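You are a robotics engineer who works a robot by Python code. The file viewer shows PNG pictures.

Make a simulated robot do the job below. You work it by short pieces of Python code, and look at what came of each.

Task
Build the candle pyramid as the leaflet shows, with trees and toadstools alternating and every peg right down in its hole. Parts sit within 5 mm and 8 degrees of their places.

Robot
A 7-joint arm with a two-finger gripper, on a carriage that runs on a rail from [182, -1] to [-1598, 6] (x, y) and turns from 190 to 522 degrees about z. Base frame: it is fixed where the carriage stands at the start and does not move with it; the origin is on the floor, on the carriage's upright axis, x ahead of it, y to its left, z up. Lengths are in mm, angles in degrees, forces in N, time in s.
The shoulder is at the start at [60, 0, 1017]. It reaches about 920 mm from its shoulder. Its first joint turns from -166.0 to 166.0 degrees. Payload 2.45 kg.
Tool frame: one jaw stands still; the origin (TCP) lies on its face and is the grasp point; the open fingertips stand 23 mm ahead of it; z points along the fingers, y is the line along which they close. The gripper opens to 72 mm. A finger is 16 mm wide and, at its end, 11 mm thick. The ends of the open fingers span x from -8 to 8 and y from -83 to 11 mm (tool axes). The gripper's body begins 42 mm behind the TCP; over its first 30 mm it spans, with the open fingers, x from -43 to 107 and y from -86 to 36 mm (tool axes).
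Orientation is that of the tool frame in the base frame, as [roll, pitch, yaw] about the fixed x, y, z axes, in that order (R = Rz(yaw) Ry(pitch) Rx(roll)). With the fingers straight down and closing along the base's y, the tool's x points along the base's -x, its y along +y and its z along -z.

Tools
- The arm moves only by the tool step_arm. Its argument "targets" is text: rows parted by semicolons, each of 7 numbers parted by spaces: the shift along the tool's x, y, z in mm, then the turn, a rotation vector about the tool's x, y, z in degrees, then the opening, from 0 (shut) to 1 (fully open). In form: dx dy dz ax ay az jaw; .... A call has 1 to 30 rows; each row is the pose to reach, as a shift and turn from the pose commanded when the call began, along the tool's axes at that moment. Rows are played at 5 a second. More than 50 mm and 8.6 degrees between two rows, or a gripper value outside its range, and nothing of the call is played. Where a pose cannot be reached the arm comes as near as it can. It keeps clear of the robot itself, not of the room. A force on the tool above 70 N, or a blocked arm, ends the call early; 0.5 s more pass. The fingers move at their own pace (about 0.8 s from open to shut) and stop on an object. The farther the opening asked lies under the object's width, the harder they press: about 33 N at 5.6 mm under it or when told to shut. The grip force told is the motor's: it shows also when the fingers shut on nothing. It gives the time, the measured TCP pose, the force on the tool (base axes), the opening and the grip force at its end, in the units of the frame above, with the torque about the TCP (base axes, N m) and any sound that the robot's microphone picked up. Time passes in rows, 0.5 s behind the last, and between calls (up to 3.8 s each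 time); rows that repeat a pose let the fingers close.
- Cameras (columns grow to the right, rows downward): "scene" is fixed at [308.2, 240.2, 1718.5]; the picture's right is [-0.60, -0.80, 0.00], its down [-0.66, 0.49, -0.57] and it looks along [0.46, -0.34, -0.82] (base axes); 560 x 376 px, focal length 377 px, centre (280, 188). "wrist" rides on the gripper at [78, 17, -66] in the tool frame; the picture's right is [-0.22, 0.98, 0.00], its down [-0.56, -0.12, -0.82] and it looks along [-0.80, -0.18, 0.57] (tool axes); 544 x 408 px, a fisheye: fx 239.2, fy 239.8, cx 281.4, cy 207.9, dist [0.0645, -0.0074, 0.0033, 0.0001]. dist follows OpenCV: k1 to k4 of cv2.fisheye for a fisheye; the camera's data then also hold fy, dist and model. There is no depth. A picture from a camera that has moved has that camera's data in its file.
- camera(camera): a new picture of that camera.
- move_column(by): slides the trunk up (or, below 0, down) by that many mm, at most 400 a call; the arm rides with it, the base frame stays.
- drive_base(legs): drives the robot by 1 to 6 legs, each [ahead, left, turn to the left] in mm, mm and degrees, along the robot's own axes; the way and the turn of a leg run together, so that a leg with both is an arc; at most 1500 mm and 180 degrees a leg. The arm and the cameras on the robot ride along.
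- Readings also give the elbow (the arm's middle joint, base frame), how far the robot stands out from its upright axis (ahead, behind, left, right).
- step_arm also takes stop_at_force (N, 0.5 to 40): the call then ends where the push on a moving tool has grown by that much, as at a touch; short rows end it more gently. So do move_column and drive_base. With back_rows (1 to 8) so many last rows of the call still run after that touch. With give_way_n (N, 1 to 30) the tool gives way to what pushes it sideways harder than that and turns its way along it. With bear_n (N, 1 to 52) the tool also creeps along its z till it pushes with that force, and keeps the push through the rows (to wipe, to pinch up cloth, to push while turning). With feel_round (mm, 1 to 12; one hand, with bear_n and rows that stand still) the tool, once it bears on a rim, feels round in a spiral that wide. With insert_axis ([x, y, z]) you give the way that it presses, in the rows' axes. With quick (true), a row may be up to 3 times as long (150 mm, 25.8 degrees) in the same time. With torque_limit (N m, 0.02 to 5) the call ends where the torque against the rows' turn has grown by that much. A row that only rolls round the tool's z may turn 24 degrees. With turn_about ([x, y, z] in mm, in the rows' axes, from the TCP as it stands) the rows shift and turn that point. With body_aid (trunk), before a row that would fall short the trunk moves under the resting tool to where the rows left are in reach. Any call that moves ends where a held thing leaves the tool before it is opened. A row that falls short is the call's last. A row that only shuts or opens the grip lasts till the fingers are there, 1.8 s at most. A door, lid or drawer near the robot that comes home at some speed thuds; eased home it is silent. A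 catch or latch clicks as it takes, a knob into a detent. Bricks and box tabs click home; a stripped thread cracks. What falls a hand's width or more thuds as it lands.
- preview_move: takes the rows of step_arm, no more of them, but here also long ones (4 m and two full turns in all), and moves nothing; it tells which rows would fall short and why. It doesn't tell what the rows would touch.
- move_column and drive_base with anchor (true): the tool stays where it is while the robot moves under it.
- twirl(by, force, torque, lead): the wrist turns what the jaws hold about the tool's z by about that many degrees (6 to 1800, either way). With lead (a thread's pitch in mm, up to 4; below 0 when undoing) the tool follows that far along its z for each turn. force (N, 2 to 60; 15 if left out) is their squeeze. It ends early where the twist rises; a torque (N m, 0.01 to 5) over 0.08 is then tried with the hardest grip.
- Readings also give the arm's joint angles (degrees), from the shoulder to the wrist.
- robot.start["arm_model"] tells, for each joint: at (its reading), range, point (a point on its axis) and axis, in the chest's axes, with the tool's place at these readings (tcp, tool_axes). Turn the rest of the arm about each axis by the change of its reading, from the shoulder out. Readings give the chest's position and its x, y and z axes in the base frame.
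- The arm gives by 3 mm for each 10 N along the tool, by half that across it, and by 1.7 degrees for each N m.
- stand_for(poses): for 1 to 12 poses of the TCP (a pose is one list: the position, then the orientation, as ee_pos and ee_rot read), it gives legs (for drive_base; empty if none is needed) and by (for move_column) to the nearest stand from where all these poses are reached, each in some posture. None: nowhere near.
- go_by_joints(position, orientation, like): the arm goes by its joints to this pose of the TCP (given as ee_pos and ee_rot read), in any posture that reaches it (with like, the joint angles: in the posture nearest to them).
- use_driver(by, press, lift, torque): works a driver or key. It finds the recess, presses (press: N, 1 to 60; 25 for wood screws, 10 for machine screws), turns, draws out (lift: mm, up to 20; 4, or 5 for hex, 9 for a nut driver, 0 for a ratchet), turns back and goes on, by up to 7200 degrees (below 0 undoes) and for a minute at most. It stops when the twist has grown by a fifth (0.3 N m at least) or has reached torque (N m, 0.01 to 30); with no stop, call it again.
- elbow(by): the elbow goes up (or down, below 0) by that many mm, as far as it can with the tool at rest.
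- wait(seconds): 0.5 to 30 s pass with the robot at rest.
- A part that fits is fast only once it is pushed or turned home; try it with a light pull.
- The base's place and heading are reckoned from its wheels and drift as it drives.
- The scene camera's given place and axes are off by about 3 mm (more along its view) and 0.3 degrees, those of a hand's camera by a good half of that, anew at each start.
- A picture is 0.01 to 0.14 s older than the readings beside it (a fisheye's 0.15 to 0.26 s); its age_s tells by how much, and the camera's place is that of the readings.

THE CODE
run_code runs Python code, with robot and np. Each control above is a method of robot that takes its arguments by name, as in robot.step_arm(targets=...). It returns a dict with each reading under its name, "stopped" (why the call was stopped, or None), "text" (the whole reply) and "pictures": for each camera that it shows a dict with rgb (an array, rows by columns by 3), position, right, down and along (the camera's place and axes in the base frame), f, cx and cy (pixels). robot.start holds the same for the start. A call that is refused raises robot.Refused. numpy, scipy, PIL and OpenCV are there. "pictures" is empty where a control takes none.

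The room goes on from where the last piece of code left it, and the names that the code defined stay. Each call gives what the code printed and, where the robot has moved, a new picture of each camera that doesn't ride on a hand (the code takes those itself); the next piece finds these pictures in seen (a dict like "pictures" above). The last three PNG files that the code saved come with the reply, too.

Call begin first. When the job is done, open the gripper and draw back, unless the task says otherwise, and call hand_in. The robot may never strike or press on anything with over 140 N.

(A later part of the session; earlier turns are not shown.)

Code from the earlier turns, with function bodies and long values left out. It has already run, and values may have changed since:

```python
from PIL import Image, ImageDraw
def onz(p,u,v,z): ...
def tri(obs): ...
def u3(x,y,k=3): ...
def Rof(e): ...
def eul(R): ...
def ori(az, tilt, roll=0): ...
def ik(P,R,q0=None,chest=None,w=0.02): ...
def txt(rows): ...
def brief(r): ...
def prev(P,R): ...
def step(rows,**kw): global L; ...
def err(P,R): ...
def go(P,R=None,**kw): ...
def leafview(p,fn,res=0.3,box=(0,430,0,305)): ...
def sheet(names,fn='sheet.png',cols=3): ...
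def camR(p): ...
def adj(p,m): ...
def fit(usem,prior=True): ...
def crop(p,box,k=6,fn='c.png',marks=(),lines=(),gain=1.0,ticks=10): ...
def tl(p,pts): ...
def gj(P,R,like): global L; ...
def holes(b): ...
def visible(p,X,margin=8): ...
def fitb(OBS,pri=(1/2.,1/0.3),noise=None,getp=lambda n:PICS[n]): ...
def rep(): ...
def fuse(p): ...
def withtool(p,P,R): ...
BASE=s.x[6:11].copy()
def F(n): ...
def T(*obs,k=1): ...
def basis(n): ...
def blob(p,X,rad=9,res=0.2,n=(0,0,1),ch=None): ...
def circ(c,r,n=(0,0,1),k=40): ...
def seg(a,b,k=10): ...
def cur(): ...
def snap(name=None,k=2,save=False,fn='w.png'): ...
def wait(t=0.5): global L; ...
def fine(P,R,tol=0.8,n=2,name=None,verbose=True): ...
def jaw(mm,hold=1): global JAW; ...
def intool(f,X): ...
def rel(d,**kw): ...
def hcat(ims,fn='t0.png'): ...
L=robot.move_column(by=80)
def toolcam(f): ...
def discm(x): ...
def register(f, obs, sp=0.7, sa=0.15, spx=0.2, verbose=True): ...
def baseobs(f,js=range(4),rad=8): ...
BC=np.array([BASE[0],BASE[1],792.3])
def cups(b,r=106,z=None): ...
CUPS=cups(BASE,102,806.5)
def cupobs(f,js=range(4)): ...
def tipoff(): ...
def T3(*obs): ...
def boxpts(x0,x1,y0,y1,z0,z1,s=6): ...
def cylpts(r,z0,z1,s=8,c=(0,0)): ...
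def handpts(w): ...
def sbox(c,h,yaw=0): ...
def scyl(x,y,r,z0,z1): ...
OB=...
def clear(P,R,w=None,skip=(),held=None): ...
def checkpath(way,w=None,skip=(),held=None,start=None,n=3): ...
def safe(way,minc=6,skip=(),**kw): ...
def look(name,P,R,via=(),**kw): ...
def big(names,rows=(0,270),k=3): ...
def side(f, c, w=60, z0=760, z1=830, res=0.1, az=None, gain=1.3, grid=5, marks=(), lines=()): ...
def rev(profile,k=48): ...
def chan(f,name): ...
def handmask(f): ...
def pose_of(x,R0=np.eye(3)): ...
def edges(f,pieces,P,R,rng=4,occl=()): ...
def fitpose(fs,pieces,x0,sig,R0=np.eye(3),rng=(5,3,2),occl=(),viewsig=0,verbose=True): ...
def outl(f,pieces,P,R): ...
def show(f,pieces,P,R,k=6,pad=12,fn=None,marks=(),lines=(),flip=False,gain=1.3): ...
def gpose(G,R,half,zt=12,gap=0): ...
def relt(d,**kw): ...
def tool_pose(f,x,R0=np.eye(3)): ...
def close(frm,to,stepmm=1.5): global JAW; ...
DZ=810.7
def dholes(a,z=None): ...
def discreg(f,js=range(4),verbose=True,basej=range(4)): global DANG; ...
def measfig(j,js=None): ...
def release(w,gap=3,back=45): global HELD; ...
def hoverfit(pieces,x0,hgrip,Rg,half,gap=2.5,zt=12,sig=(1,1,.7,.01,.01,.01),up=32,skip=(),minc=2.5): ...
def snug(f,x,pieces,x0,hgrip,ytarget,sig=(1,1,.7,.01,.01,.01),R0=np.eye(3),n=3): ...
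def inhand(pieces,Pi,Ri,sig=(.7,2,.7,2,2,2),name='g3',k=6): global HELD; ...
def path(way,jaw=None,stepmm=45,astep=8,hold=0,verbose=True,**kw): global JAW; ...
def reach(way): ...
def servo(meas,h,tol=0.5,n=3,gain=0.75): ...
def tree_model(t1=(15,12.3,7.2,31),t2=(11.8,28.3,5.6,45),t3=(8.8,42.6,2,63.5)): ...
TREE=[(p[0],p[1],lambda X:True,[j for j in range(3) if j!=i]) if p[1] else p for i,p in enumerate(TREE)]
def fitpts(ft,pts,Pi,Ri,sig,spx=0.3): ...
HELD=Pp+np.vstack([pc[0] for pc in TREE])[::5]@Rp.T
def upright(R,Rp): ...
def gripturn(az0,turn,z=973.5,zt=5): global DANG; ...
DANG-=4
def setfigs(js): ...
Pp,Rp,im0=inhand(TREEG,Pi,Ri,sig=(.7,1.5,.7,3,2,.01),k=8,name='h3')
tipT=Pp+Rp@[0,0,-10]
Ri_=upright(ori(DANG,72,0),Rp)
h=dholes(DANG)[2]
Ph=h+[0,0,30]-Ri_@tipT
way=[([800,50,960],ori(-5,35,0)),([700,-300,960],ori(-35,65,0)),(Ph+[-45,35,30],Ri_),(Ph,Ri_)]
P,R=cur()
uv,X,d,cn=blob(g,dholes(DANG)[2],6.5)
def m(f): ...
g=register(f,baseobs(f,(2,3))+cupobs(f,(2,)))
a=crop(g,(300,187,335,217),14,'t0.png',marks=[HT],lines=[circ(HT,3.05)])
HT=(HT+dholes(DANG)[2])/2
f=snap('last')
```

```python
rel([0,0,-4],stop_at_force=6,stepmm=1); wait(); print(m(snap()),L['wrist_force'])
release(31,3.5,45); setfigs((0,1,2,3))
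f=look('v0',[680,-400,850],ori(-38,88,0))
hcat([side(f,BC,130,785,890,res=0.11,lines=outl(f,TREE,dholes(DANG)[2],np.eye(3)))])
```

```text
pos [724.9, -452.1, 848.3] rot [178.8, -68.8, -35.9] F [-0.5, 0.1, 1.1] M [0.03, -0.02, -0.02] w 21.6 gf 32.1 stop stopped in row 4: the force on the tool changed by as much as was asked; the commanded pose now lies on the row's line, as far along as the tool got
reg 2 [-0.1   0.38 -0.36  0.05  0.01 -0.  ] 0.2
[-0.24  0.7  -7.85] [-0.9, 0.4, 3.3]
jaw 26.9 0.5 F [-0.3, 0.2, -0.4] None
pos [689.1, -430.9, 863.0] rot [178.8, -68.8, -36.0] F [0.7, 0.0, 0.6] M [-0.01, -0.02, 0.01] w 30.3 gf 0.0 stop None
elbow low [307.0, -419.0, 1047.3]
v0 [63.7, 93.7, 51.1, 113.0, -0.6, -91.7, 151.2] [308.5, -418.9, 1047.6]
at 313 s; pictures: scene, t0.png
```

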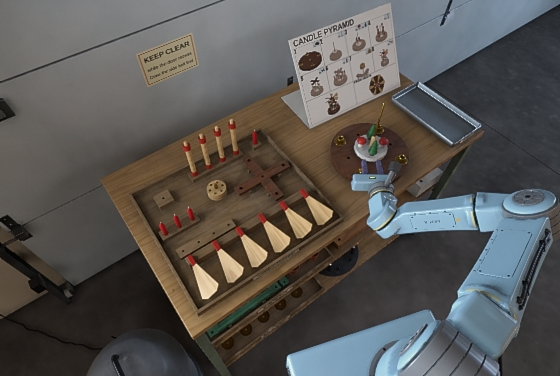

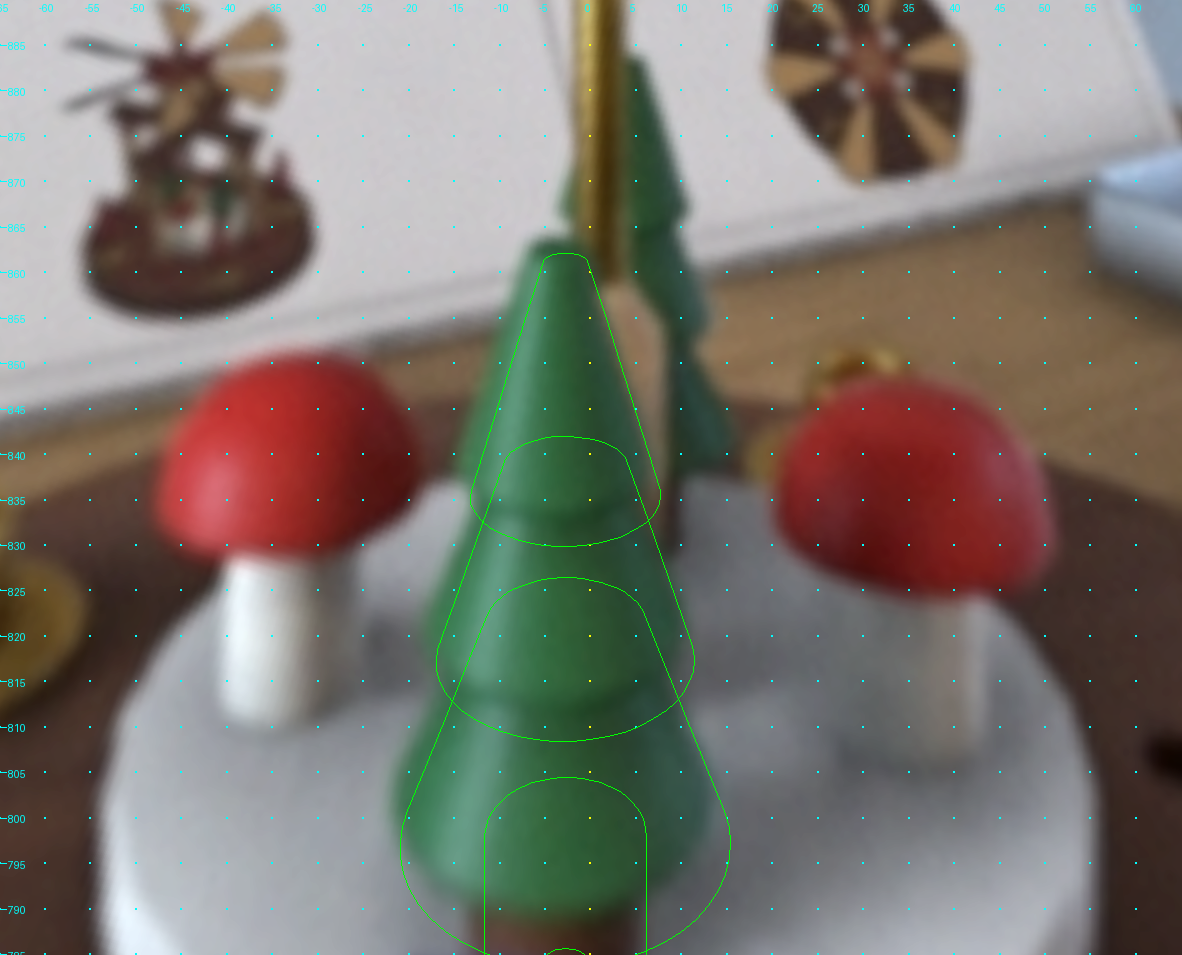

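```python
safe([([640,-370,960],ori(-38,60,0)),([600,-300,1020],ori(-35,45,0))]); print(L['joint angles'])
Pn=np.array([600,-300,1020.]);Rn=ori(-35,25,180); q=ik(Pn,Rn,[10,30,0,100,0,30,0])[0]; print(q)
gj(Pn,Rn,q)
f=look('v1',[690,-405,835],ori(-40,40,180),via=[([660,-380,900],ori(-40,40,180))])
print(f['position'])
side(f,dholes(DANG)[2],130,795,885,res=0.11,lines=[circ(dholes(DANG)[2],7.5)]).save('t0.png')
```

```text
pos [600.3, -300.7, 1019.9] rot [179.6, -44.9, -34.8] F [0.4, -0.7, -0.3] M [0.01, 0.04, 0.0] w 30.3 gf 0.2 stop None
[68.9, 46.2, 67.2, 138.8, 60.5, -54.4, 129.0]
[ 20.13  23.93   2.76 128.11  -1.44   3.48  -2.88]
pos [600.6, -300.3, 1020.2] rot [-179.8, 25.1, 145.2] F [-0.8, -0.6, -1.0] M [0.0, -0.01, -0.01] w 30.3 gf 0.1 stop None
[20.7, 23.5, 3.5, 128.1, -8.4, 3.8, 3.8] [387.2, -145.9, 1448.8]
v1 [18.0, 57.8, -3.1, 108.2, 4.1, -29.9, 13.1] [518.3, -243.8, 1279.0]
[ 623.41 -325.81  837.34]
at 321 s; pictures: scene, t0.png
```

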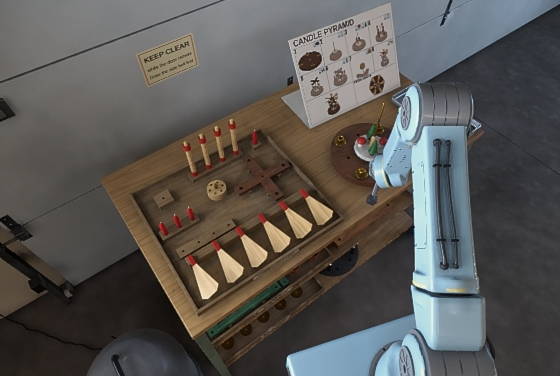

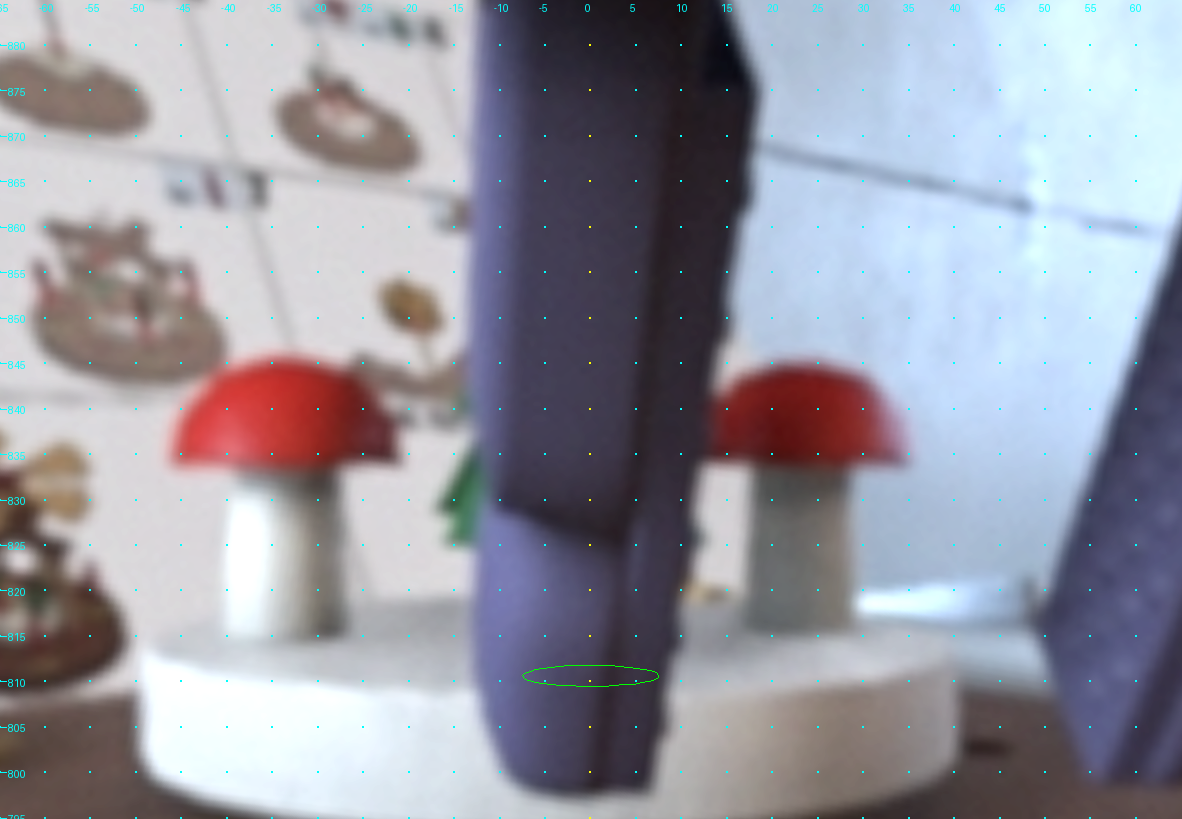

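```python
jaw(72); P,R=cur()
f=look('v2',P+R@[0,45,0]+[0,0,2],R)
side(f,dholes(DANG)[2],130,795,885,res=0.11,lines=[circ(dholes(DANG)[2],7.5)]).save('t0.png')
```

```text
jaw 72.1 0.1 F [-0.2, 0.0, -0.6] None
Traceback (most recent call last):
  File "code78", line 3, in <module>
    f=look('v2',P+R@[0,45,0]+[0,0,2],R)
  File "code39", line 69, in look
    safe(list(via)+[(P,R)],verbose=False,**kw); wait(); f=snap(name); print(name,L['joint angles'],L['elbow']); return f
    ~~~~^^^^^^^^^^^^^^^^^^^^^^^^^^^^^^^^^^^^^^
  File "code39", line 63, in safe
    raise RuntimeError('not moved: %s | %s'%(cl,t))
RuntimeError: not moved: [(4.7, 'ffix', 'cup1'), (17.6, 'ffix', 'cupd1'), (23.2, 'fmov', 'base')] | every row is in reach
at 322 s; pictures: scene
```

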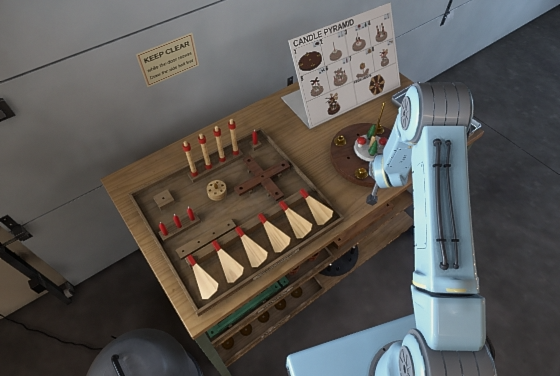

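```python
f=look('v2',P+R@[0,45,0]+[0,0,8],R,via=[(P+[0,0,8],R)])
side(f,dholes(DANG)[2],130,795,885,res=0.11,lines=[circ(dholes(DANG)[2],7.5)]).save('t0.png')
```

```text
v2 [11.3, 57.0, -4.9, 108.1, 9.4, -28.3, 12.8] [541.6, -211.0, 1284.4]
at 324 s; pictures: scene, t0.png
```

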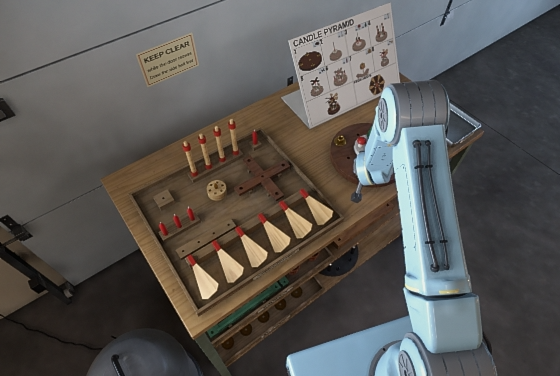

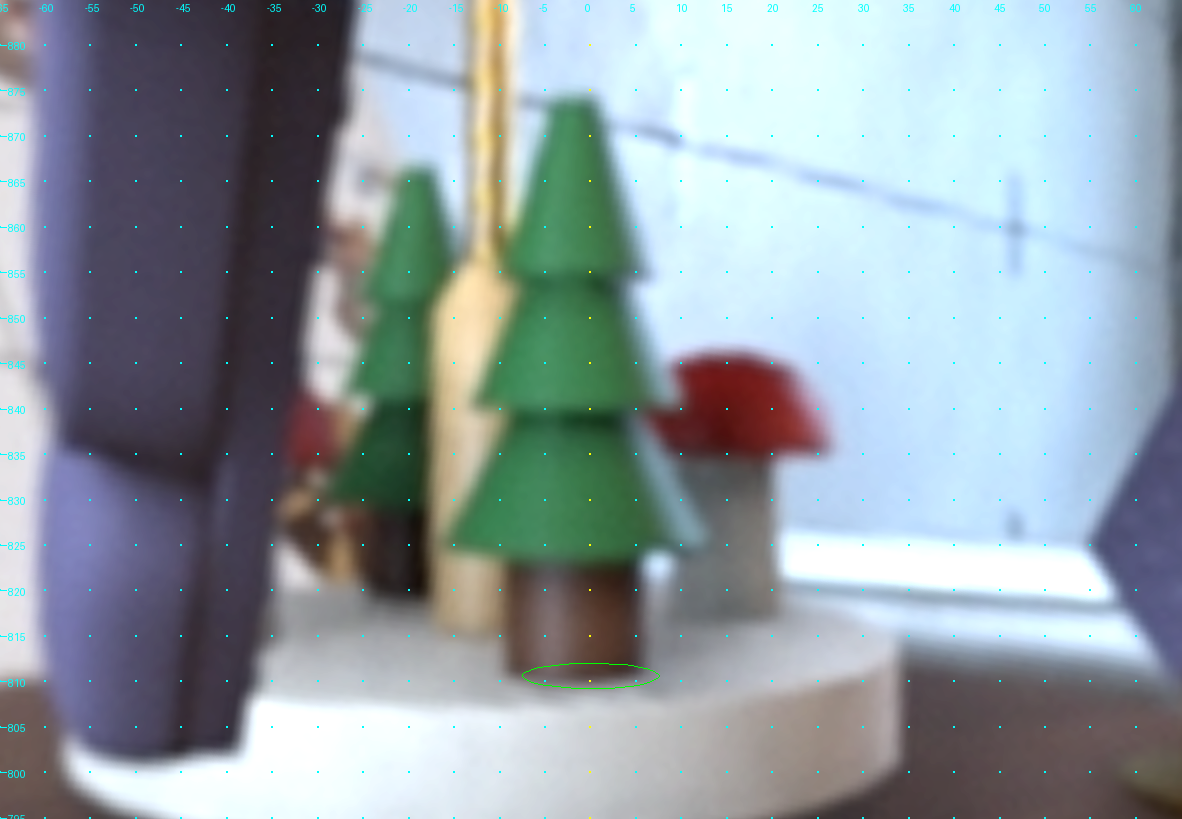

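```python
pt=[tri([(F('s0'),200,169),(F('s1'),220.7,167),(F('t1'),*u3(163,37,2)),(F('t0'),*u3(43,227,2))]),
    tri([(F('s0'),172,176),(F('s1'),189,174),(F('t0'),*u3(72,180,2))])]
print(pt)
hcat([side(F(n),pt[0][0],40,770,960,res=0.17,grid=10) for n in ['f1','f0','s2']]+[side(F('f0'),pt[1][0],40,770,960,res=0.17,grid=10)])
```

```text
[(array([1030.08,   29.66,  932.21]), [0.72, 0.95, 0.88, 0.66]), (array([1028.48,  -19.82,  932.25]), [0.79, 0.77, 0.08])]
at 324 s; pictures: t0.png
```

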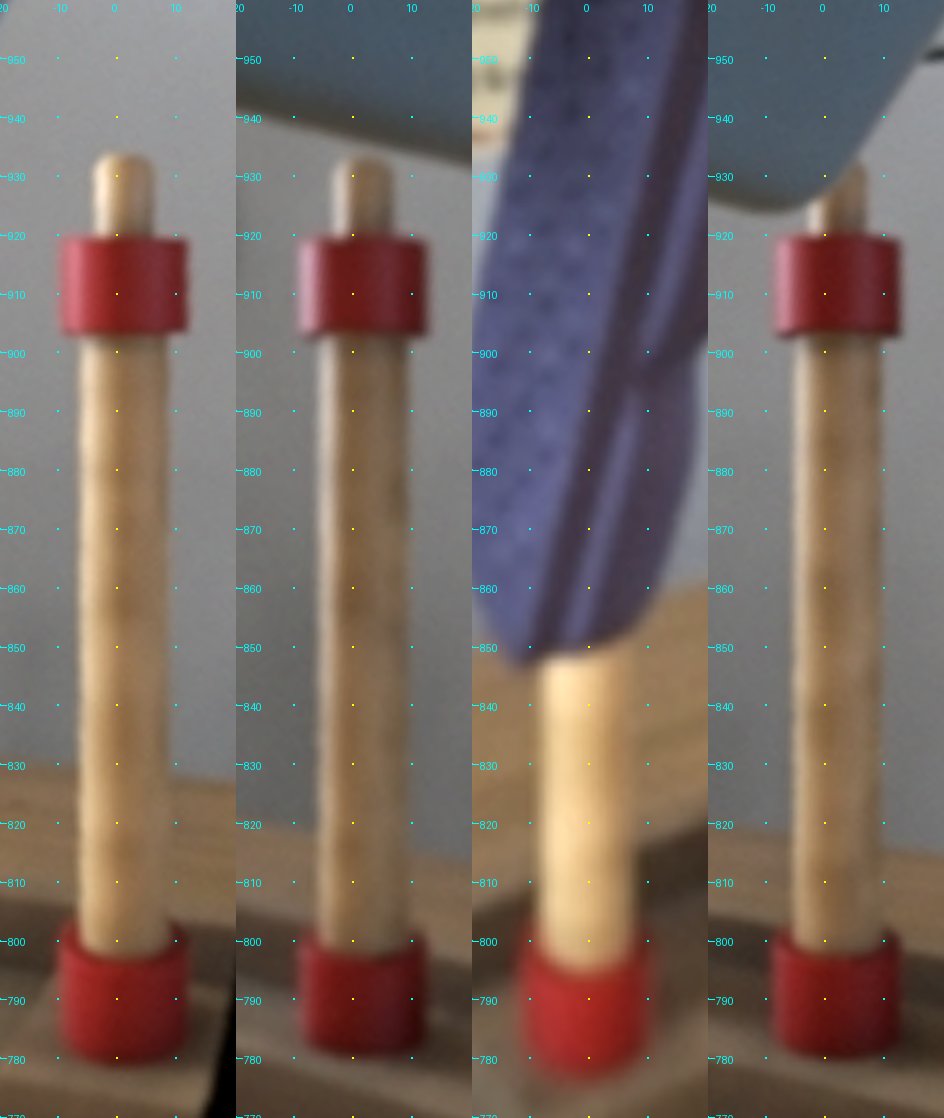

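```python
POST=[(rev([(10.7,0),(10.7,16)]),'red',lambda X:True,(2,)),(rev([(10.7,120),(10.7,136)]),'red',lambda X:True,(2,3)),(rev([(7.4,16),(7.4,120)]),None),(rev([(4.7,136),(4.7,147),(3,150)]),None),(rev([(4.3,0),(4.3,-11),(2.8,-14)]),None)]
XP=[]
for j in range(4):
    x=fitpose([F(n) for n in ['t0','t3','t5','f0','s0','s1','s2']],POST,[1031-1.35*j,28.5-50*j,783.5,0,0,0],[3,3,1,1,1,.01],viewsig=.7,rng=(4,2.5,2)); XP.append(x)
    OB['post%d'%j]=scyl(x[0],x[1],11,765,920); OB['postp%d'%j]=scyl(x[0],x[1],5,765,934)
for j in range(4):
    R=ori(-2,25,180); P=gpose(XP[j][:3]+[0,0,128],R,10.7,14,2); print(j,clear(P,R,32,skip=['post%d'%j,'postp%d'%j])[:3],ik(P,R,[-20,60,0,30,0,60,0]))
HB_=holes(BASE)
for j,azs in enumerate([(-90,-75,-60,0,15,30),(-90,-60,-30,0),(-60,-40,-15),(-40,-20,0,30)]):
    for az in azs:
        R=ori(az,25,180); P=gpose(HB_[j]+[0,0,128],R,10.7,14,0); q,e=ik(P,R,[20,60,0,50,0,60,0]); print(j,az,clear(P,R,32)[:2],q[3].round(),round(e,1))
```

```text
fit [1031.94   29.62  784.17    0.07   -0.2    -0.  ] [(36, 0.34, 0.35), (31, -0.08, 0.12), (32, -0.01, 0.12), (57, 0.07, 0.18), (49, 0.17, 0.25), (53, 0.09, 0.22), (31, -0.11, 0.19)] [ 0.09  1.01  1.03 -0.1   0.99 -0.13  0.25 -0.3   0.21  0.67 -0.28 -0.18
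 -0.75 -1.03 -0.36  0.08 -0.32 -0.13 -0.18 -0.01 -0.12]
fit [1030.53  -20.54  784.03   -0.07   -0.12   -0.  ] [(44, 0.28, 0.37), (31, -0.05, 0.09), (34, -0.08, 0.1), (57, -0.02, 0.22), (46, 0.13, 0.36), (48, 0.15, 0.23), (42, 0.03, 0.26)] [-0.04  1.07  0.63  0.08  0.83 -0.08  0.12 -0.28  0.2   0.63 -0.09 -0.12
 -0.78 -0.97 -0.19 -0.02 -0.55  0.05  0.05  0.04 -0.23]
fit [1028.27  -70.31  784.75    0.01   -0.19    0.  ] [(49, 0.17, 0.31), (32, -0.12, 0.17), (36, -0.07, 0.13), None, (23, -0.13, 0.25), (37, 0.03, 0.25), (44, 0.18, 0.25)] [ 0.33  0.81  0.53  0.08  0.61 -0.14  0.06 -0.7   0.17  0.    0.   -0.
 -0.54 -0.56  0.08 -0.01 -0.25  0.14  0.08  0.15 -0.16]
fit [1027.   -120.5   784.45   -0.15   -0.13    0.  ] [(54, 0.11, 0.3), (31, -0.11, 0.17), (35, -0.11, 0.2), None, (30, 0.03, 0.19), (24, -0.0, 0.27), (44, 0.2, 0.33)] [ 0.4   0.86  0.45  0.14  0.5  -0.13 -0.08 -0.65  0.18  0.    0.    0.
 -0.51 -0.44 -0.04 -0.01 -0.21  0.23  0.06 -0.01 -0.22]
0 [(6.7, 'fmov', 'post1'), (9.4, 'fmov', 'postp1'), (34.3, 'body', 'postp1')] (array([-26.72,  75.57,  -6.83,  33.81, -10.1 ,  53.62,  -7.64]), np.float64(0.0014751645932892805))
1 [(6.2, 'fmov', 'post2'), (9.0, 'fmov', 'postp2'), (13.0, 'ffix', 'post0')] (array([-22.38,  74.08,  -4.98,  37.12,  -9.22,  51.21, -11.54]), np.float64(0.0021866510560912683))
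2 [(7.2, 'fmov', 'post3'), (9.4, 'fmov', 'postp3'), (13.2, 'ffix', 'post1')] (array([-17.95,  73.47,  -3.3 ,  38.28,  -8.64,  50.47, -15.94]), np.float64(0.003021139451063761))
3 [(13.2, 'ffix', 'post2'), (17.5, 'ffix', 'postp2'), (34.2, 'body', 'postp2')] (array([-13.54,  74.41,  -2.05,  36.19,  -8.3 ,  51.96, -21.  ]), np.float64(0.0032931640452866814))
0 -90 [(-2.9, 'body', 'rod'), (29.4, 'fmov', 'figb0')] 13.0 1.3
0 -75 [(-1.6, 'body', 'rod'), (27.4, 'fmov', 'rod')] 37.0 0.0
0 -60 [(-0.9, 'body', 'rod'), (20.4, 'flange', 'rod')] 46.0 0.0
0 0 [(-2.0, 'flange', 'rod'), (-1.6, 'cam', 'rod')] 46.0 0.0
0 15 [(-1.9, 'flange', 'rod'), (-1.7, 'strut', 'rod')] 36.0 0.0
0 30 [(1.7, 'flange', 'rod'), (4.9, 'body', 'rod')] 13.0 1.7
1 -90 [] 71.0 0.0
1 -60 [(51.9, 'body', 'rod')] 81.0 0.0
1 -30 [(16.9, 'body', 'rod'), (38.6, 'fmov', 'rod')] 86.0 0.0
1 0 [(-2.9, 'body', 'rod'), (34.1, 'fmov', 'rod')] 83.0 0.0
2 -60 [] 94.0 0.0
2 -40 [] 96.0 0.0
2 -15 [] 94.0 0.0
3 -40 [(12.7, 'flange', 'rod'), (20.5, 'body', 'rod')] 66.0 0.0
3 -20 [(26.3, 'flange', 'rod'), (27.5, 'body', 'rod')] 64.0 0.0
3 0 [(49.6, 'ffix', 'rod')] 58.0 0.0
3 30 [] 40.0 0.0
at 324 s; pictures: none, as the robot has not moved
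```

```python
QF=[-30,65,-60,45,-115,-50,0]
for j in range(4):
    R=ori(-2,30,0); P=gpose(XP[j][:3]+[0,0,128],R,10.7,12,2); print(j,clear(P,R,31,skip=['post%d'%j,'postp%d'%j])[:3],ik(P,R,QF))
for j,azs in enumerate([(-100,-90,-80,-70),(-60,-40,-20,0),(-80,-60,-40,-15),(-15,0,15,30)]):
    for az in azs:
        R=ori(az,30,0); P=gpose(HB_[j]+[0,0,128],R,10.7,12,0); q,e=ik(P,R,[0,65,-60,60,-110,-50,0]); print(j,az,clear(P,R,32)[:2],q.round(),round(e,1))
```

```text
0 [(12.5, 'ffix', 'post1'), (17.5, 'ffix', 'postp1'), (32.8, 'body', 'postp1')] (array([ -37.4 ,   77.3 ,  -46.54,   44.98, -109.03,  -49.45,   -5.58]), np.float64(0.0029187133576980195))
1 [(5.9, 'fmov', 'post0'), (10.4, 'fmov', 'postp0'), (12.0, 'ffix', 'post2')] (array([ -33.32,   76.45,  -44.89,   46.37, -107.59,  -49.08,  -11.72]), np.float64(0.005487102689757082))
2 [(6.2, 'fmov', 'post1'), (10.0, 'fmov', 'postp1'), (12.8, 'ffix', 'post3')] (array([ -28.91,   76.11,  -43.64,   46.29, -106.25,  -49.71,  -16.56]), np.float64(0.007111707479292078))
3 [(6.1, 'fmov', 'post2'), (10.4, 'fmov', 'postp2'), (32.7, 'body', 'postp2')] (array([ -23.88,   76.85,  -42.91,   43.65, -105.14,  -51.56,  -19.34]), np.float64(0.007252754683548773))
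0 -100 [(27.6, 'body', 'rod'), (29.1, 'flange', 'rod')] [  -1.   86.  -68.   31. -116.  -78.   82.] 0.1
0 -90 [(21.2, 'flange', 'rod'), (25.2, 'body', 'rod')] [  -5.   83.  -67.   42. -115.  -67.   63.] 0.0
0 -80 [(13.4, 'flange', 'rod'), (20.6, 'body', 'rod')] [  -6.   81.  -64.   48. -113.  -59.   45.] 0.0
0 -70 [(6.0, 'flange', 'rod'), (13.8, 'body', 'rod')] [  -6.   79.  -61.   53. -111.  -52.   27.] 0.0
1 -60 [(9.3, 'cam', 'rod')] [ -18.   65.  -52.   88. -102.  -32.  -12.] 0.0
1 -40 [(16.6, 'cam', 'rod')] [-14.  63. -48.  89. -84. -37. -47.] 0.0
1 -20 [(24.8, 'cam', 'rod'), (29.5, 'body', 'rod')] [ -9.  63. -46.  87. -76. -49. -68.] 0.0
1 0 [(21.2, 'flange', 'rod'), (25.2, 'body', 'rod')] [ -1.  62. -39.  82. -81. -57. -81.] 0.0
2 -80 [(27.9, 'fmov', 'figb2'), (33.9, 'body', 'rod')] [ -16.   66.  -57.   95. -102.  -33.   -0.] 0.0
2 -60 [(56.2, 'body', 'rod')] [-13.  64. -56.  99. -79. -37. -40.] 0.0
2 -40 [] [-10.  65. -57.  99. -65. -51. -64.] 0.0
2 -15 [(20.1, 'cam', 'rod')] [ -1.  62. -50.  94. -68. -61. -84.] 0.0
3 -15 [(1.7, 'body', 'rod'), (36.7, 'fmov', 'rod')] [ 14.  68. -38.  63. -90. -57. -62.] 0.0
3 0 [(21.1, 'body', 'rod'), (38.7, 'fmov', 'rod')] [ 19.  70. -34.  55. -92. -67. -69.] 0.0
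3 15 [(39.5, 'fmov', 'rod'), (40.0, 'body', 'rod')] [ 23.  74. -31.  44. -93. -79. -71.] 0.0
3 30 [(56.2, 'body', 'rod')] [ 29.  83. -30.  21. -90. -96. -66.] 0.0
at 324 s; pictures: none, as the robot has not moved
```

```python
P,R=cur(); safe([(P+[-30,25,60],R),([600,-250,1020],ori(-30,25,180))])
Pn=np.array([620,-200,1030.]);Rn=ori(-25,30,0); q=ik(Pn,Rn,[-35,40,-55,115,-100,-35,-40])[0]; print(q)
gj(Pn,Rn,q); jaw(33)
Rg=ori(-2,30,0); j=0; x0=XP[j].copy(); Pg=gpose(x0[:3]+[0,0,128],Rg,10.7,12,3)
safe([([850,-30,1020],Rg),(Pg+[-25,0,50],Rg)]); print(L['joint angles'],L['elbow'])
f=fine(Pg+[-22,0,40],Rg,n=1,name='p0')
x=fitpose([f],POST,x0,(1,1,.7,.5,.5,.01)); show(f,POST,*pose_of(x),k=6,pad=30,fn='t0.png')
```

```text
pos [600.2, -248.9, 1022.4] rot [-179.7, 25.3, 150.0] F [1.1, -0.5, 0.5] M [0.0, -0.01, -0.02] w 72.1 gf 0.0 stop None
[-48.05  37.5  -68.74 136.7  -66.68 -41.22 -84.06]
pos [619.7, -200.0, 1029.7] rot [-179.8, -29.8, -24.9] F [-0.1, -0.1, 0.2] M [0.0, 0.0, -0.04] w 72.1 gf 0.1 stop None
[-46.6, 35.3, -66.2, 136.6, -67.7, -38.3, -85.6] [468.3, 60.7, 1417.7]
jaw 32.7 0.1 F [0.0, -0.3, -0.9] None
pos [1001.9, 17.8, 972.2] rot [179.6, -30.0, -2.3] F [-0.4, -0.5, 0.3] M [0.01, 0.0, 0.02] w 32.7 gf 0.0 stop None
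[-42.9, 71.3, -53.0, 56.0, -101.5, -52.2, -11.1] [606.7, 104.1, 1200.5]
fine 1 [-1.17  0.79 -1.11] [ 0.28  0.08 -0.17] F [1.4, 0.2, -0.3]
fit [1031.53   29.24  784.29    0.08   -0.06   -0.  ] [(96, -0.05, 0.13)]
at 334 s; pictures: scene, t0.png
```

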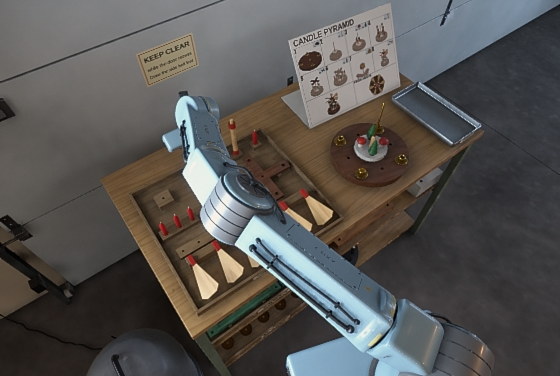

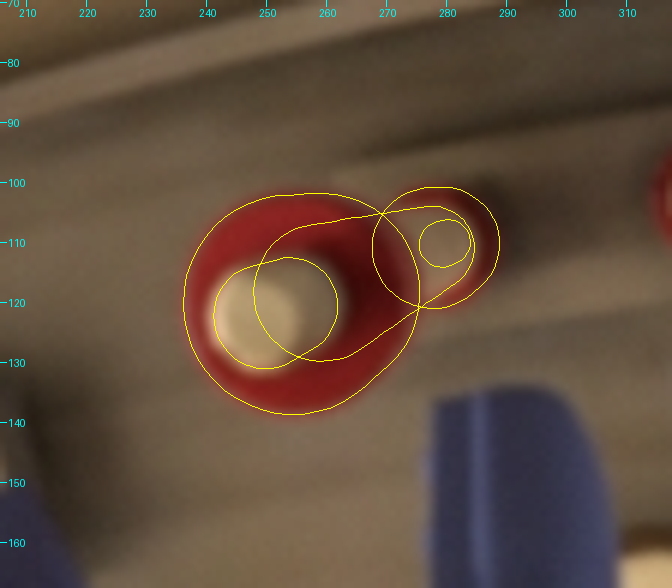

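```python
def pickpost(j):
    global Pp,Rp,tipT
    x0=XP[j].copy(); sk=['post%d'%j,'postp%d'%j]; sg=(1,1,.7,.4,.4,.01)
    x=fitpose([snap()],POST,x0,sg); Pg=gpose(x[:3]+[0,0,128],Rg,10.7,12,3)
    safe([(Pg,Rg)],minc=4,skip=sk,stop_at_force=3); wait(); f=snap('p1'); x=fitpose([f],POST,x0,sg)
    f,x=snug(f,x,POST,x0,128,-10.9,sig=sg); Pi,Ri=tool_pose(f,x); a=show(f,POST,*pose_of(x),k=5,pad=20)
    close(27,16); r=rel([0,0,10],stop_at_force=10); r=rel([0,0,25],stop_at_force=10)
    for s_ in sk: OB.pop(s_)
    Pp,Rp,b=inhand(POST,Pi,Ri,sig=(.5,1,.5,1,1,.01),k=5,name='p2'); tipT=Pp+Rp@[0,0,-14]; print(Pi,tipT); hcat([a,b])
pickpost(0)
```

```text
fit [1031.59   29.24  784.3     0.09   -0.09   -0.  ] [(96, -0.02, 0.14)] 
pos [1023.0, 15.2, 921.4] rot [-179.5, -30.0, -2.1] F [-0.8, -0.1, 0.1] M [0.01, 0.03, 0.02] w 32.7 gf 0.1 stop None
fit [1031.49   30.32  783.52    0.47    0.08    0.  ] [(76, 0.11, 0.22)] 
grip point in tool [  2.39 -13.9   11.96]
fit [1031.37   29.82  783.55    0.39    0.02   -0.  ] [(75, 0.06, 0.24)] 
grip point in tool [  2.04 -11.78  11.78]
fit [1031.06   30.18  783.64    0.49    0.04   -0.  ] [(78, 0.06, 0.23)] 
grip point in tool [  1.45 -11.    11.61]
closed 20.4 32.1 F [0.2, 1.4, 1.2] None
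pos [1025.0, 17.5, 931.4] rot [-179.4, -29.9, -2.2] F [-0.2, -0.2, 0.0] M [0.02, 0.0, -0.02] w 20.4 gf 32.1 stop None
pos [1025.1, 18.6, 958.6] rot [-179.6, -30.1, -2.0] F [0.4, -0.1, -0.2] M [-0.01, -0.02, 0.03] w 20.4 gf 32.0 stop None
fit [-62.64 -10.59 122.47   0.53  -0.02   0.  ] [(46, -0.03, 0.22)] 
[-62.6  -11.12 122.42] [-69.65 -10.71 134.59]
at 344 s; pictures: scene, t0.png
```

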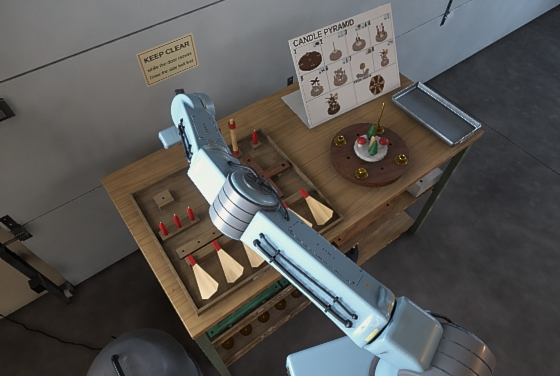

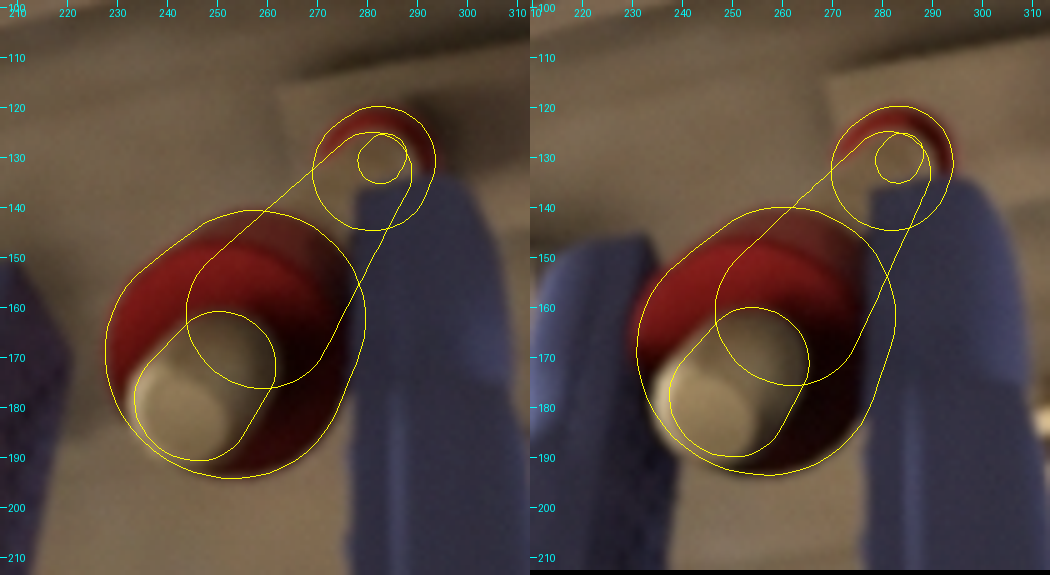

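```python
def hoverpost(j,az,via):
    global m
    R=upright(ori(az,30,0),Rp); h=HB_[j]; Ph=h+[0,0,25]-R@tipT
    P0,R0=cur(); safe([(P0+[-70,0,40],R0)]+[(a,b or R) if b is None else (a,b) for a,b in via],minc=5)
    safe([(Ph+[0,0,25],R),(Ph,R)]); print(L['joint angles'],L['elbow'])
    wait(); f=snap('p3'); crop(f,(130,0,460,260),3,'t0.png',marks=[*HB_,*CUPS])
hoverpost(0,-85,[([860,-280,1010],ori(-50,30,0)),([870,-420,1010],None)])
```

```text
pos [868.0, -419.1, 1010.9] rot [179.3, -30.3, -84.9] F [-0.7, 0.8, 0.4] M [0.01, -0.04, -0.01] w 20.4 gf 32.2 stop None
pos [836.9, -486.9, 966.9] rot [179.4, -30.3, -84.8] F [0.2, 0.0, -0.5] M [0.0, 0.0, -0.03] w 20.4 gf 32.7 stop None
[-6.2, 80.8, -70.7, 44.4, -109.3, -68.2, 54.5] [614.2, -148.5, 1145.4]
at 349 s; pictures: scene, t0.png
```

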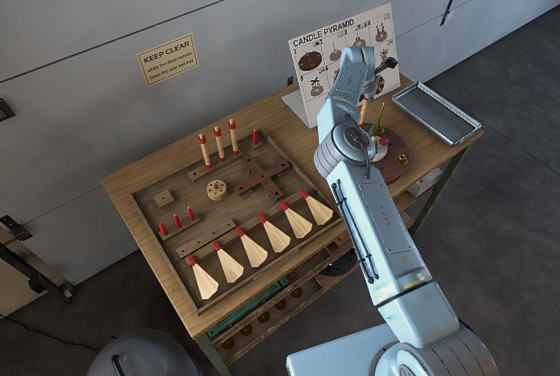

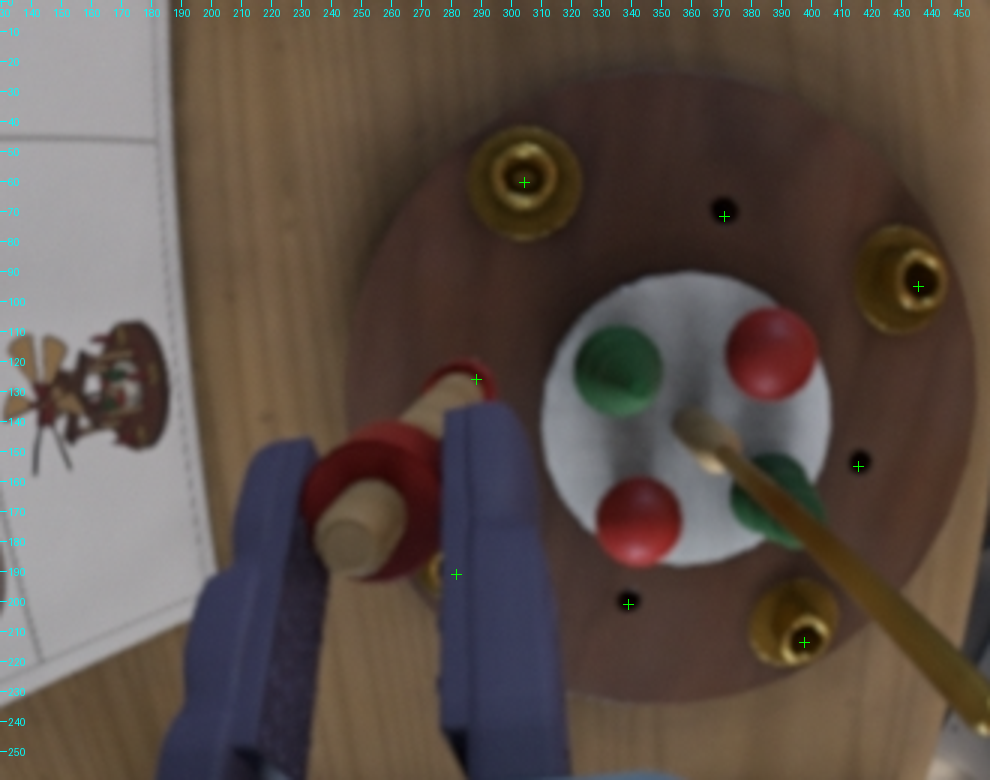

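```python
def measpost(j,bj,cj):
    def m(f):
        g=register(f,baseobs(f,bj)+cupobs(f,cj),1.0,0.25,0.25); return g['TP']+g['TR']@tipT-HB_[j]
    return m
m=measpost(0,(1,2,3),(3,))
servo(m,10,1.0,n=1); e=servo(m,5,0.5)
rel([0,0,-24],stop_at_force=4,stepmm=1.5); wait(); print(m(snap('last')),L['wrist_force'],L['moment'])
```

```text
reg 4 [-0.18  1.19 -0.67  0.22  0.01  0.  ] 1.2
  e [ 1.83  1.59 26.4 ] F [-0.1, 0.3, -0.1]
reg 4 [ 0.05  1.12 -0.    0.18  0.05  0.02] 0.9
  e [0.06 0.36 9.25] F [0.0, 0.1, -0.2]
reg 4 [ 0.08  1.1  -0.02  0.18  0.05  0.02] 1.1
  e [0.09 0.33 9.28] F [0.4, -0.7, -0.8]
reg 4 [-0.09  0.67  0.3   0.09  0.14  0.09] 1.1
  e [-0.07  0.01  4.73] F [0.0, -0.3, -0.5]
pos [833.0, -489.1, 939.9] rot [179.8, -30.0, -84.9] F [0.2, -0.8, 0.9] M [0.01, -0.01, 0.03] w 20.4 gf 32.6 stop stopped in row 6: the force on the tool changed by as much as was asked; the commanded pose now lies on the row's line, as far along as the tool got
reg 4 [ 0.5   0.75 -0.81  0.09 -0.14 -0.01] 0.9
[-1.18 -0.55 -0.82] [0.0, -0.1, 0.2] [0.0, -0.01, -0.02]
at 355 s; pictures: scene
```

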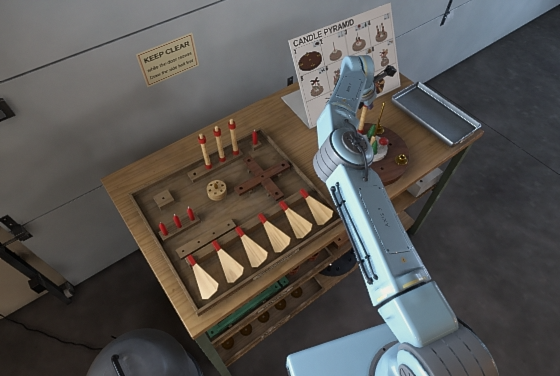

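```python
def insert(m,depth,e=None,tries=4,force=4,ok=4,gain=0.9,lift=2.5):
    for i in range(tries):
        if e is None: wait(); e=m(snap('last'))
        if e[2]<1.5 and e[2]>-ok:
            rel([-e[0]*gain,-e[1]*gain,lift],verbose=False); z=e[2]+lift
        else: z=e[2]
        r=rel([0,0,-(z+depth+5)],stop_at_force=force,stepmm=1.5,verbose=False); wait(); e=m(snap('last')); print(' try',i,e,L['wrist_force'],'stopped' if r['stopped'] else 'no stop')
        if e[2]<-ok: break
    return e
e=insert(m,14)
```

```text
reg 4 [ 0.35  0.95 -0.39  0.15 -0.01  0.01] 1.6
reg 4 [ 0.02  0.03  0.11 -0.03  0.08  0.07] 1.3
 try 0 [  0.77   0.23 -14.23] [0.4, 0.9, 0.6] stopped
at 360 s; pictures: scene
```

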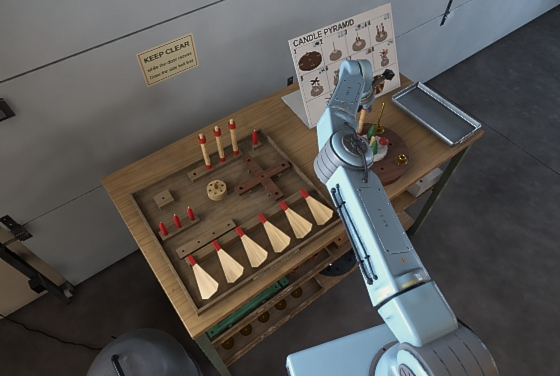

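```python
def finishpost(j,bj,cj):
    rel([0,0,-5],stop_at_force=10,stepmm=1); wait(); print(m(snap()),L['wrist_force'])
    release(32,3,45); wait(); f=snap('p4'); g=register(f,baseobs(f,bj)+cupobs(f,cj),1.0,0.25,0.25)
    x=fitpose([g],POST,[*HB_[j],0,0,0],(.5,.5,1,1,1,.01)); print(HB_[j])
    OB['P%d'%j]=scyl(*HB_[j][:2],11,788,925); OB['Pp%d'%j]=scyl(*HB_[j][:2],5,788,939)
    return show(g,POST,HB_[j],np.eye(3),k=5,pad=20)
a=finishpost(0,(1,2,3),(3,))
def topost(j,via):
    Pg=gpose(XP[j][:3]+[0,0,128],Rg,10.7,12,3); P0,R0=cur()
    safe([(P0+[0,0,50],R0)]+via+[(Pg+[-40,0,70],Rg),(Pg+[-22,0,40],Rg)]); wait()
topost(1,[([850,-250,1030],ori(-45,30,0))]); pickpost(1)
hcat([a,Image.open('t0.png').copy()])
```

```text
pos [835.6, -487.7, 925.1] rot [179.7, -30.1, -84.7] F [-0.3, 1.0, 8.6] M [0.06, -0.15, 0.03] w 20.4 gf 32.1 stop None
reg 4 [-0.08  0.38  0.28  0.09  0.06 -0.04] 1.2
[  0.7   -0.26 -14.53] [-0.7, 0.5, 9.3]
jaw 24.9 0.0 F [-0.5, 0.1, 0.6] None
pos [832.5, -466.9, 958.5] rot [179.5, -30.1, -84.7] F [0.6, -0.2, -0.2] M [0.03, -0.01, 0.01] w 31.7 gf 0.0 stop None
reg 4 [0.07 0.81 0.   0.15 0.01 0.04] 0.7
fit [ 844.93 -492.86  789.53    0.16   -0.12    0.  ] [(101, -0.1, 0.17)] 
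[ 845.16 -492.89  788.31]
pos [999.4, -31.8, 964.1] rot [-179.8, -29.9, -2.1] F [0.5, 0.1, 0.8] M [0.01, -0.03, -0.02] w 31.7 gf 0.0 stop None
fit [1030.06  -20.83  784.24    0.14   -0.03   -0.  ] [(97, -0.1, 0.21)] 
pos [1024.0, -36.8, 923.3] rot [-179.8, -29.9, -2.4] F [0.1, -0.8, -0.1] M [0.04, 0.0, -0.01] w 30.9 gf 0.1 stop None
fit [1029.83  -20.13  783.74    0.4     0.04    0.  ] [(67, 0.02, 0.16)] 
grip point in tool [ -1.42 -15.75  12.95]
fit [1028.5   -19.88  783.71    0.17    0.22   -0.  ] [(76, 0.02, 0.23)] 
grip point in tool [ -1.31 -10.6   12.87]
closed 20.5 32.2 F [0.1, 0.2, 0.7] None
pos [1025.5, -31.9, 934.4] rot [179.7, -30.1, -1.9] F [0.4, 0.2, -0.2] M [0.01, 0.0, -0.04] w 20.5 gf 32.0 stop None
pos [1025.0, -29.1, 960.0] rot [179.8, -30.1, -1.9] F [0.7, 0.7, 0.7] M [-0.04, -0.05, 0.01] w 20.5 gf 31.9 stop None
fit [-65.58 -10.7  123.68   0.81  -0.05   0.  ] [(48, 0.04, 0.19)] 
[-65.38 -10.44 123.68] [-72.6  -10.86 135.79]
at 380 s; pictures: scene, t0.png
```

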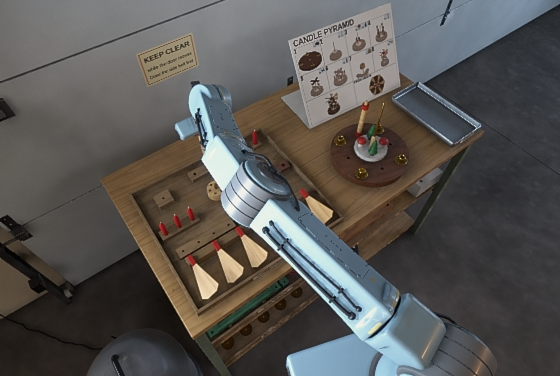

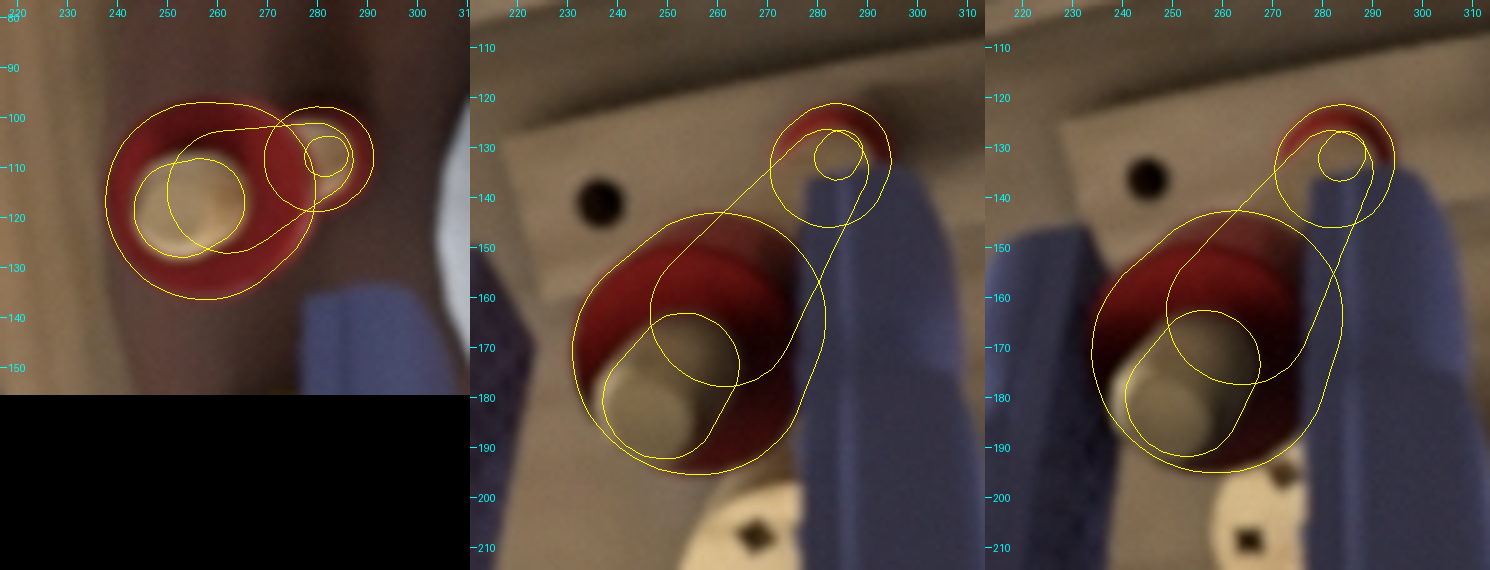

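```python
hoverpost(3,8,[([720,-250,1010],ori(-10,30,0)),([660,-400,1010],None),([660,-545,1010],None)])
```

```text
pos [662.6, -547.6, 1009.8] rot [179.2, -30.0, 8.4] F [-0.1, 0.3, -0.6] M [0.0, -0.01, 0.03] w 20.5 gf 32.2 stop None
pos [744.6, -557.0, 967.2] rot [179.2, -30.1, 8.4] F [0.2, 0.2, 0.3] M [0.01, 0.01, 0.01] w 20.5 gf 32.1 stop None
[18.2, 69.6, -40.2, 51.7, -85.2, -78.5, -68.9] [524.4, -281.2, 1205.2]
at 386 s; pictures: scene, t0.png
```

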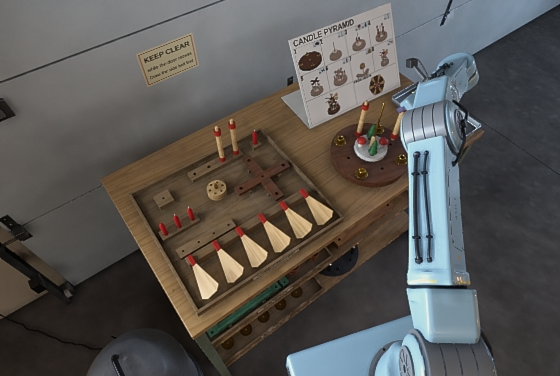

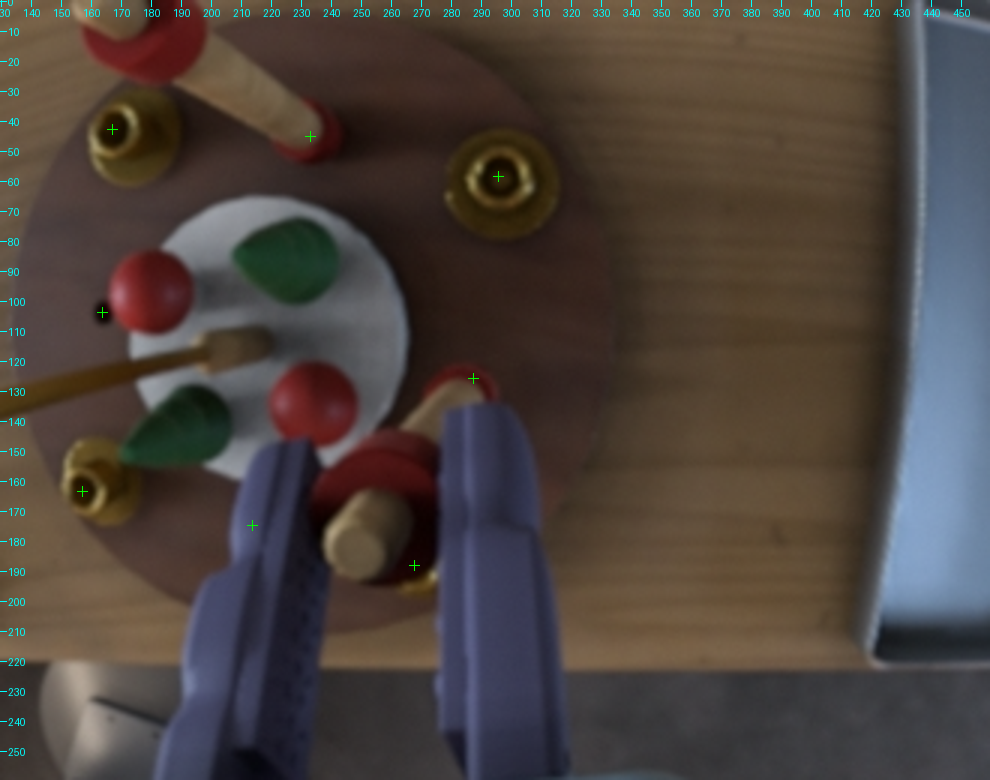

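```python
m=measpost(3,(1,),(0,3))
servo(m,10,1.0,n=1); e=servo(m,3.5,0.5,n=2)
e=insert(m,14,e)
```

```text
reg 3 [ 0.14  0.22 -0.08 -0.01 -0.02  0.03] 0.8
  e [-2.22  1.19 24.33] F [0.0, -0.2, 0.3]
reg 2 [-0.17  0.54  0.03  0.11  0.02 -0.08] 0.2
  e [ 0.39 -0.03  9.87] F [-0.4, -0.5, -0.3]
reg 2 [-0.19  0.52  0.05  0.11  0.02 -0.09] 0.2
  e [ 0.38 -0.05  9.89] F [0.2, 0.4, 0.9]
reg 2 [-0.56  0.89  0.24  0.2   0.05 -0.03] 0.3
  e [ 0.53 -0.05  2.86] F [-0.6, 0.3, -0.1]
reg 2 [-0.13  0.54 -0.29  0.04  0.06  0.01] 0.2
  e [-0.18  0.43  3.32] F [-1.0, 0.2, -0.9]
reg 2 [ 0.25  0.57 -0.27  0.02  0.    0.02] 0.2
 try 0 [  0.34   0.77 -14.61] [0.5, -0.2, 0.4] stopped
at 394 s; pictures: scene
```

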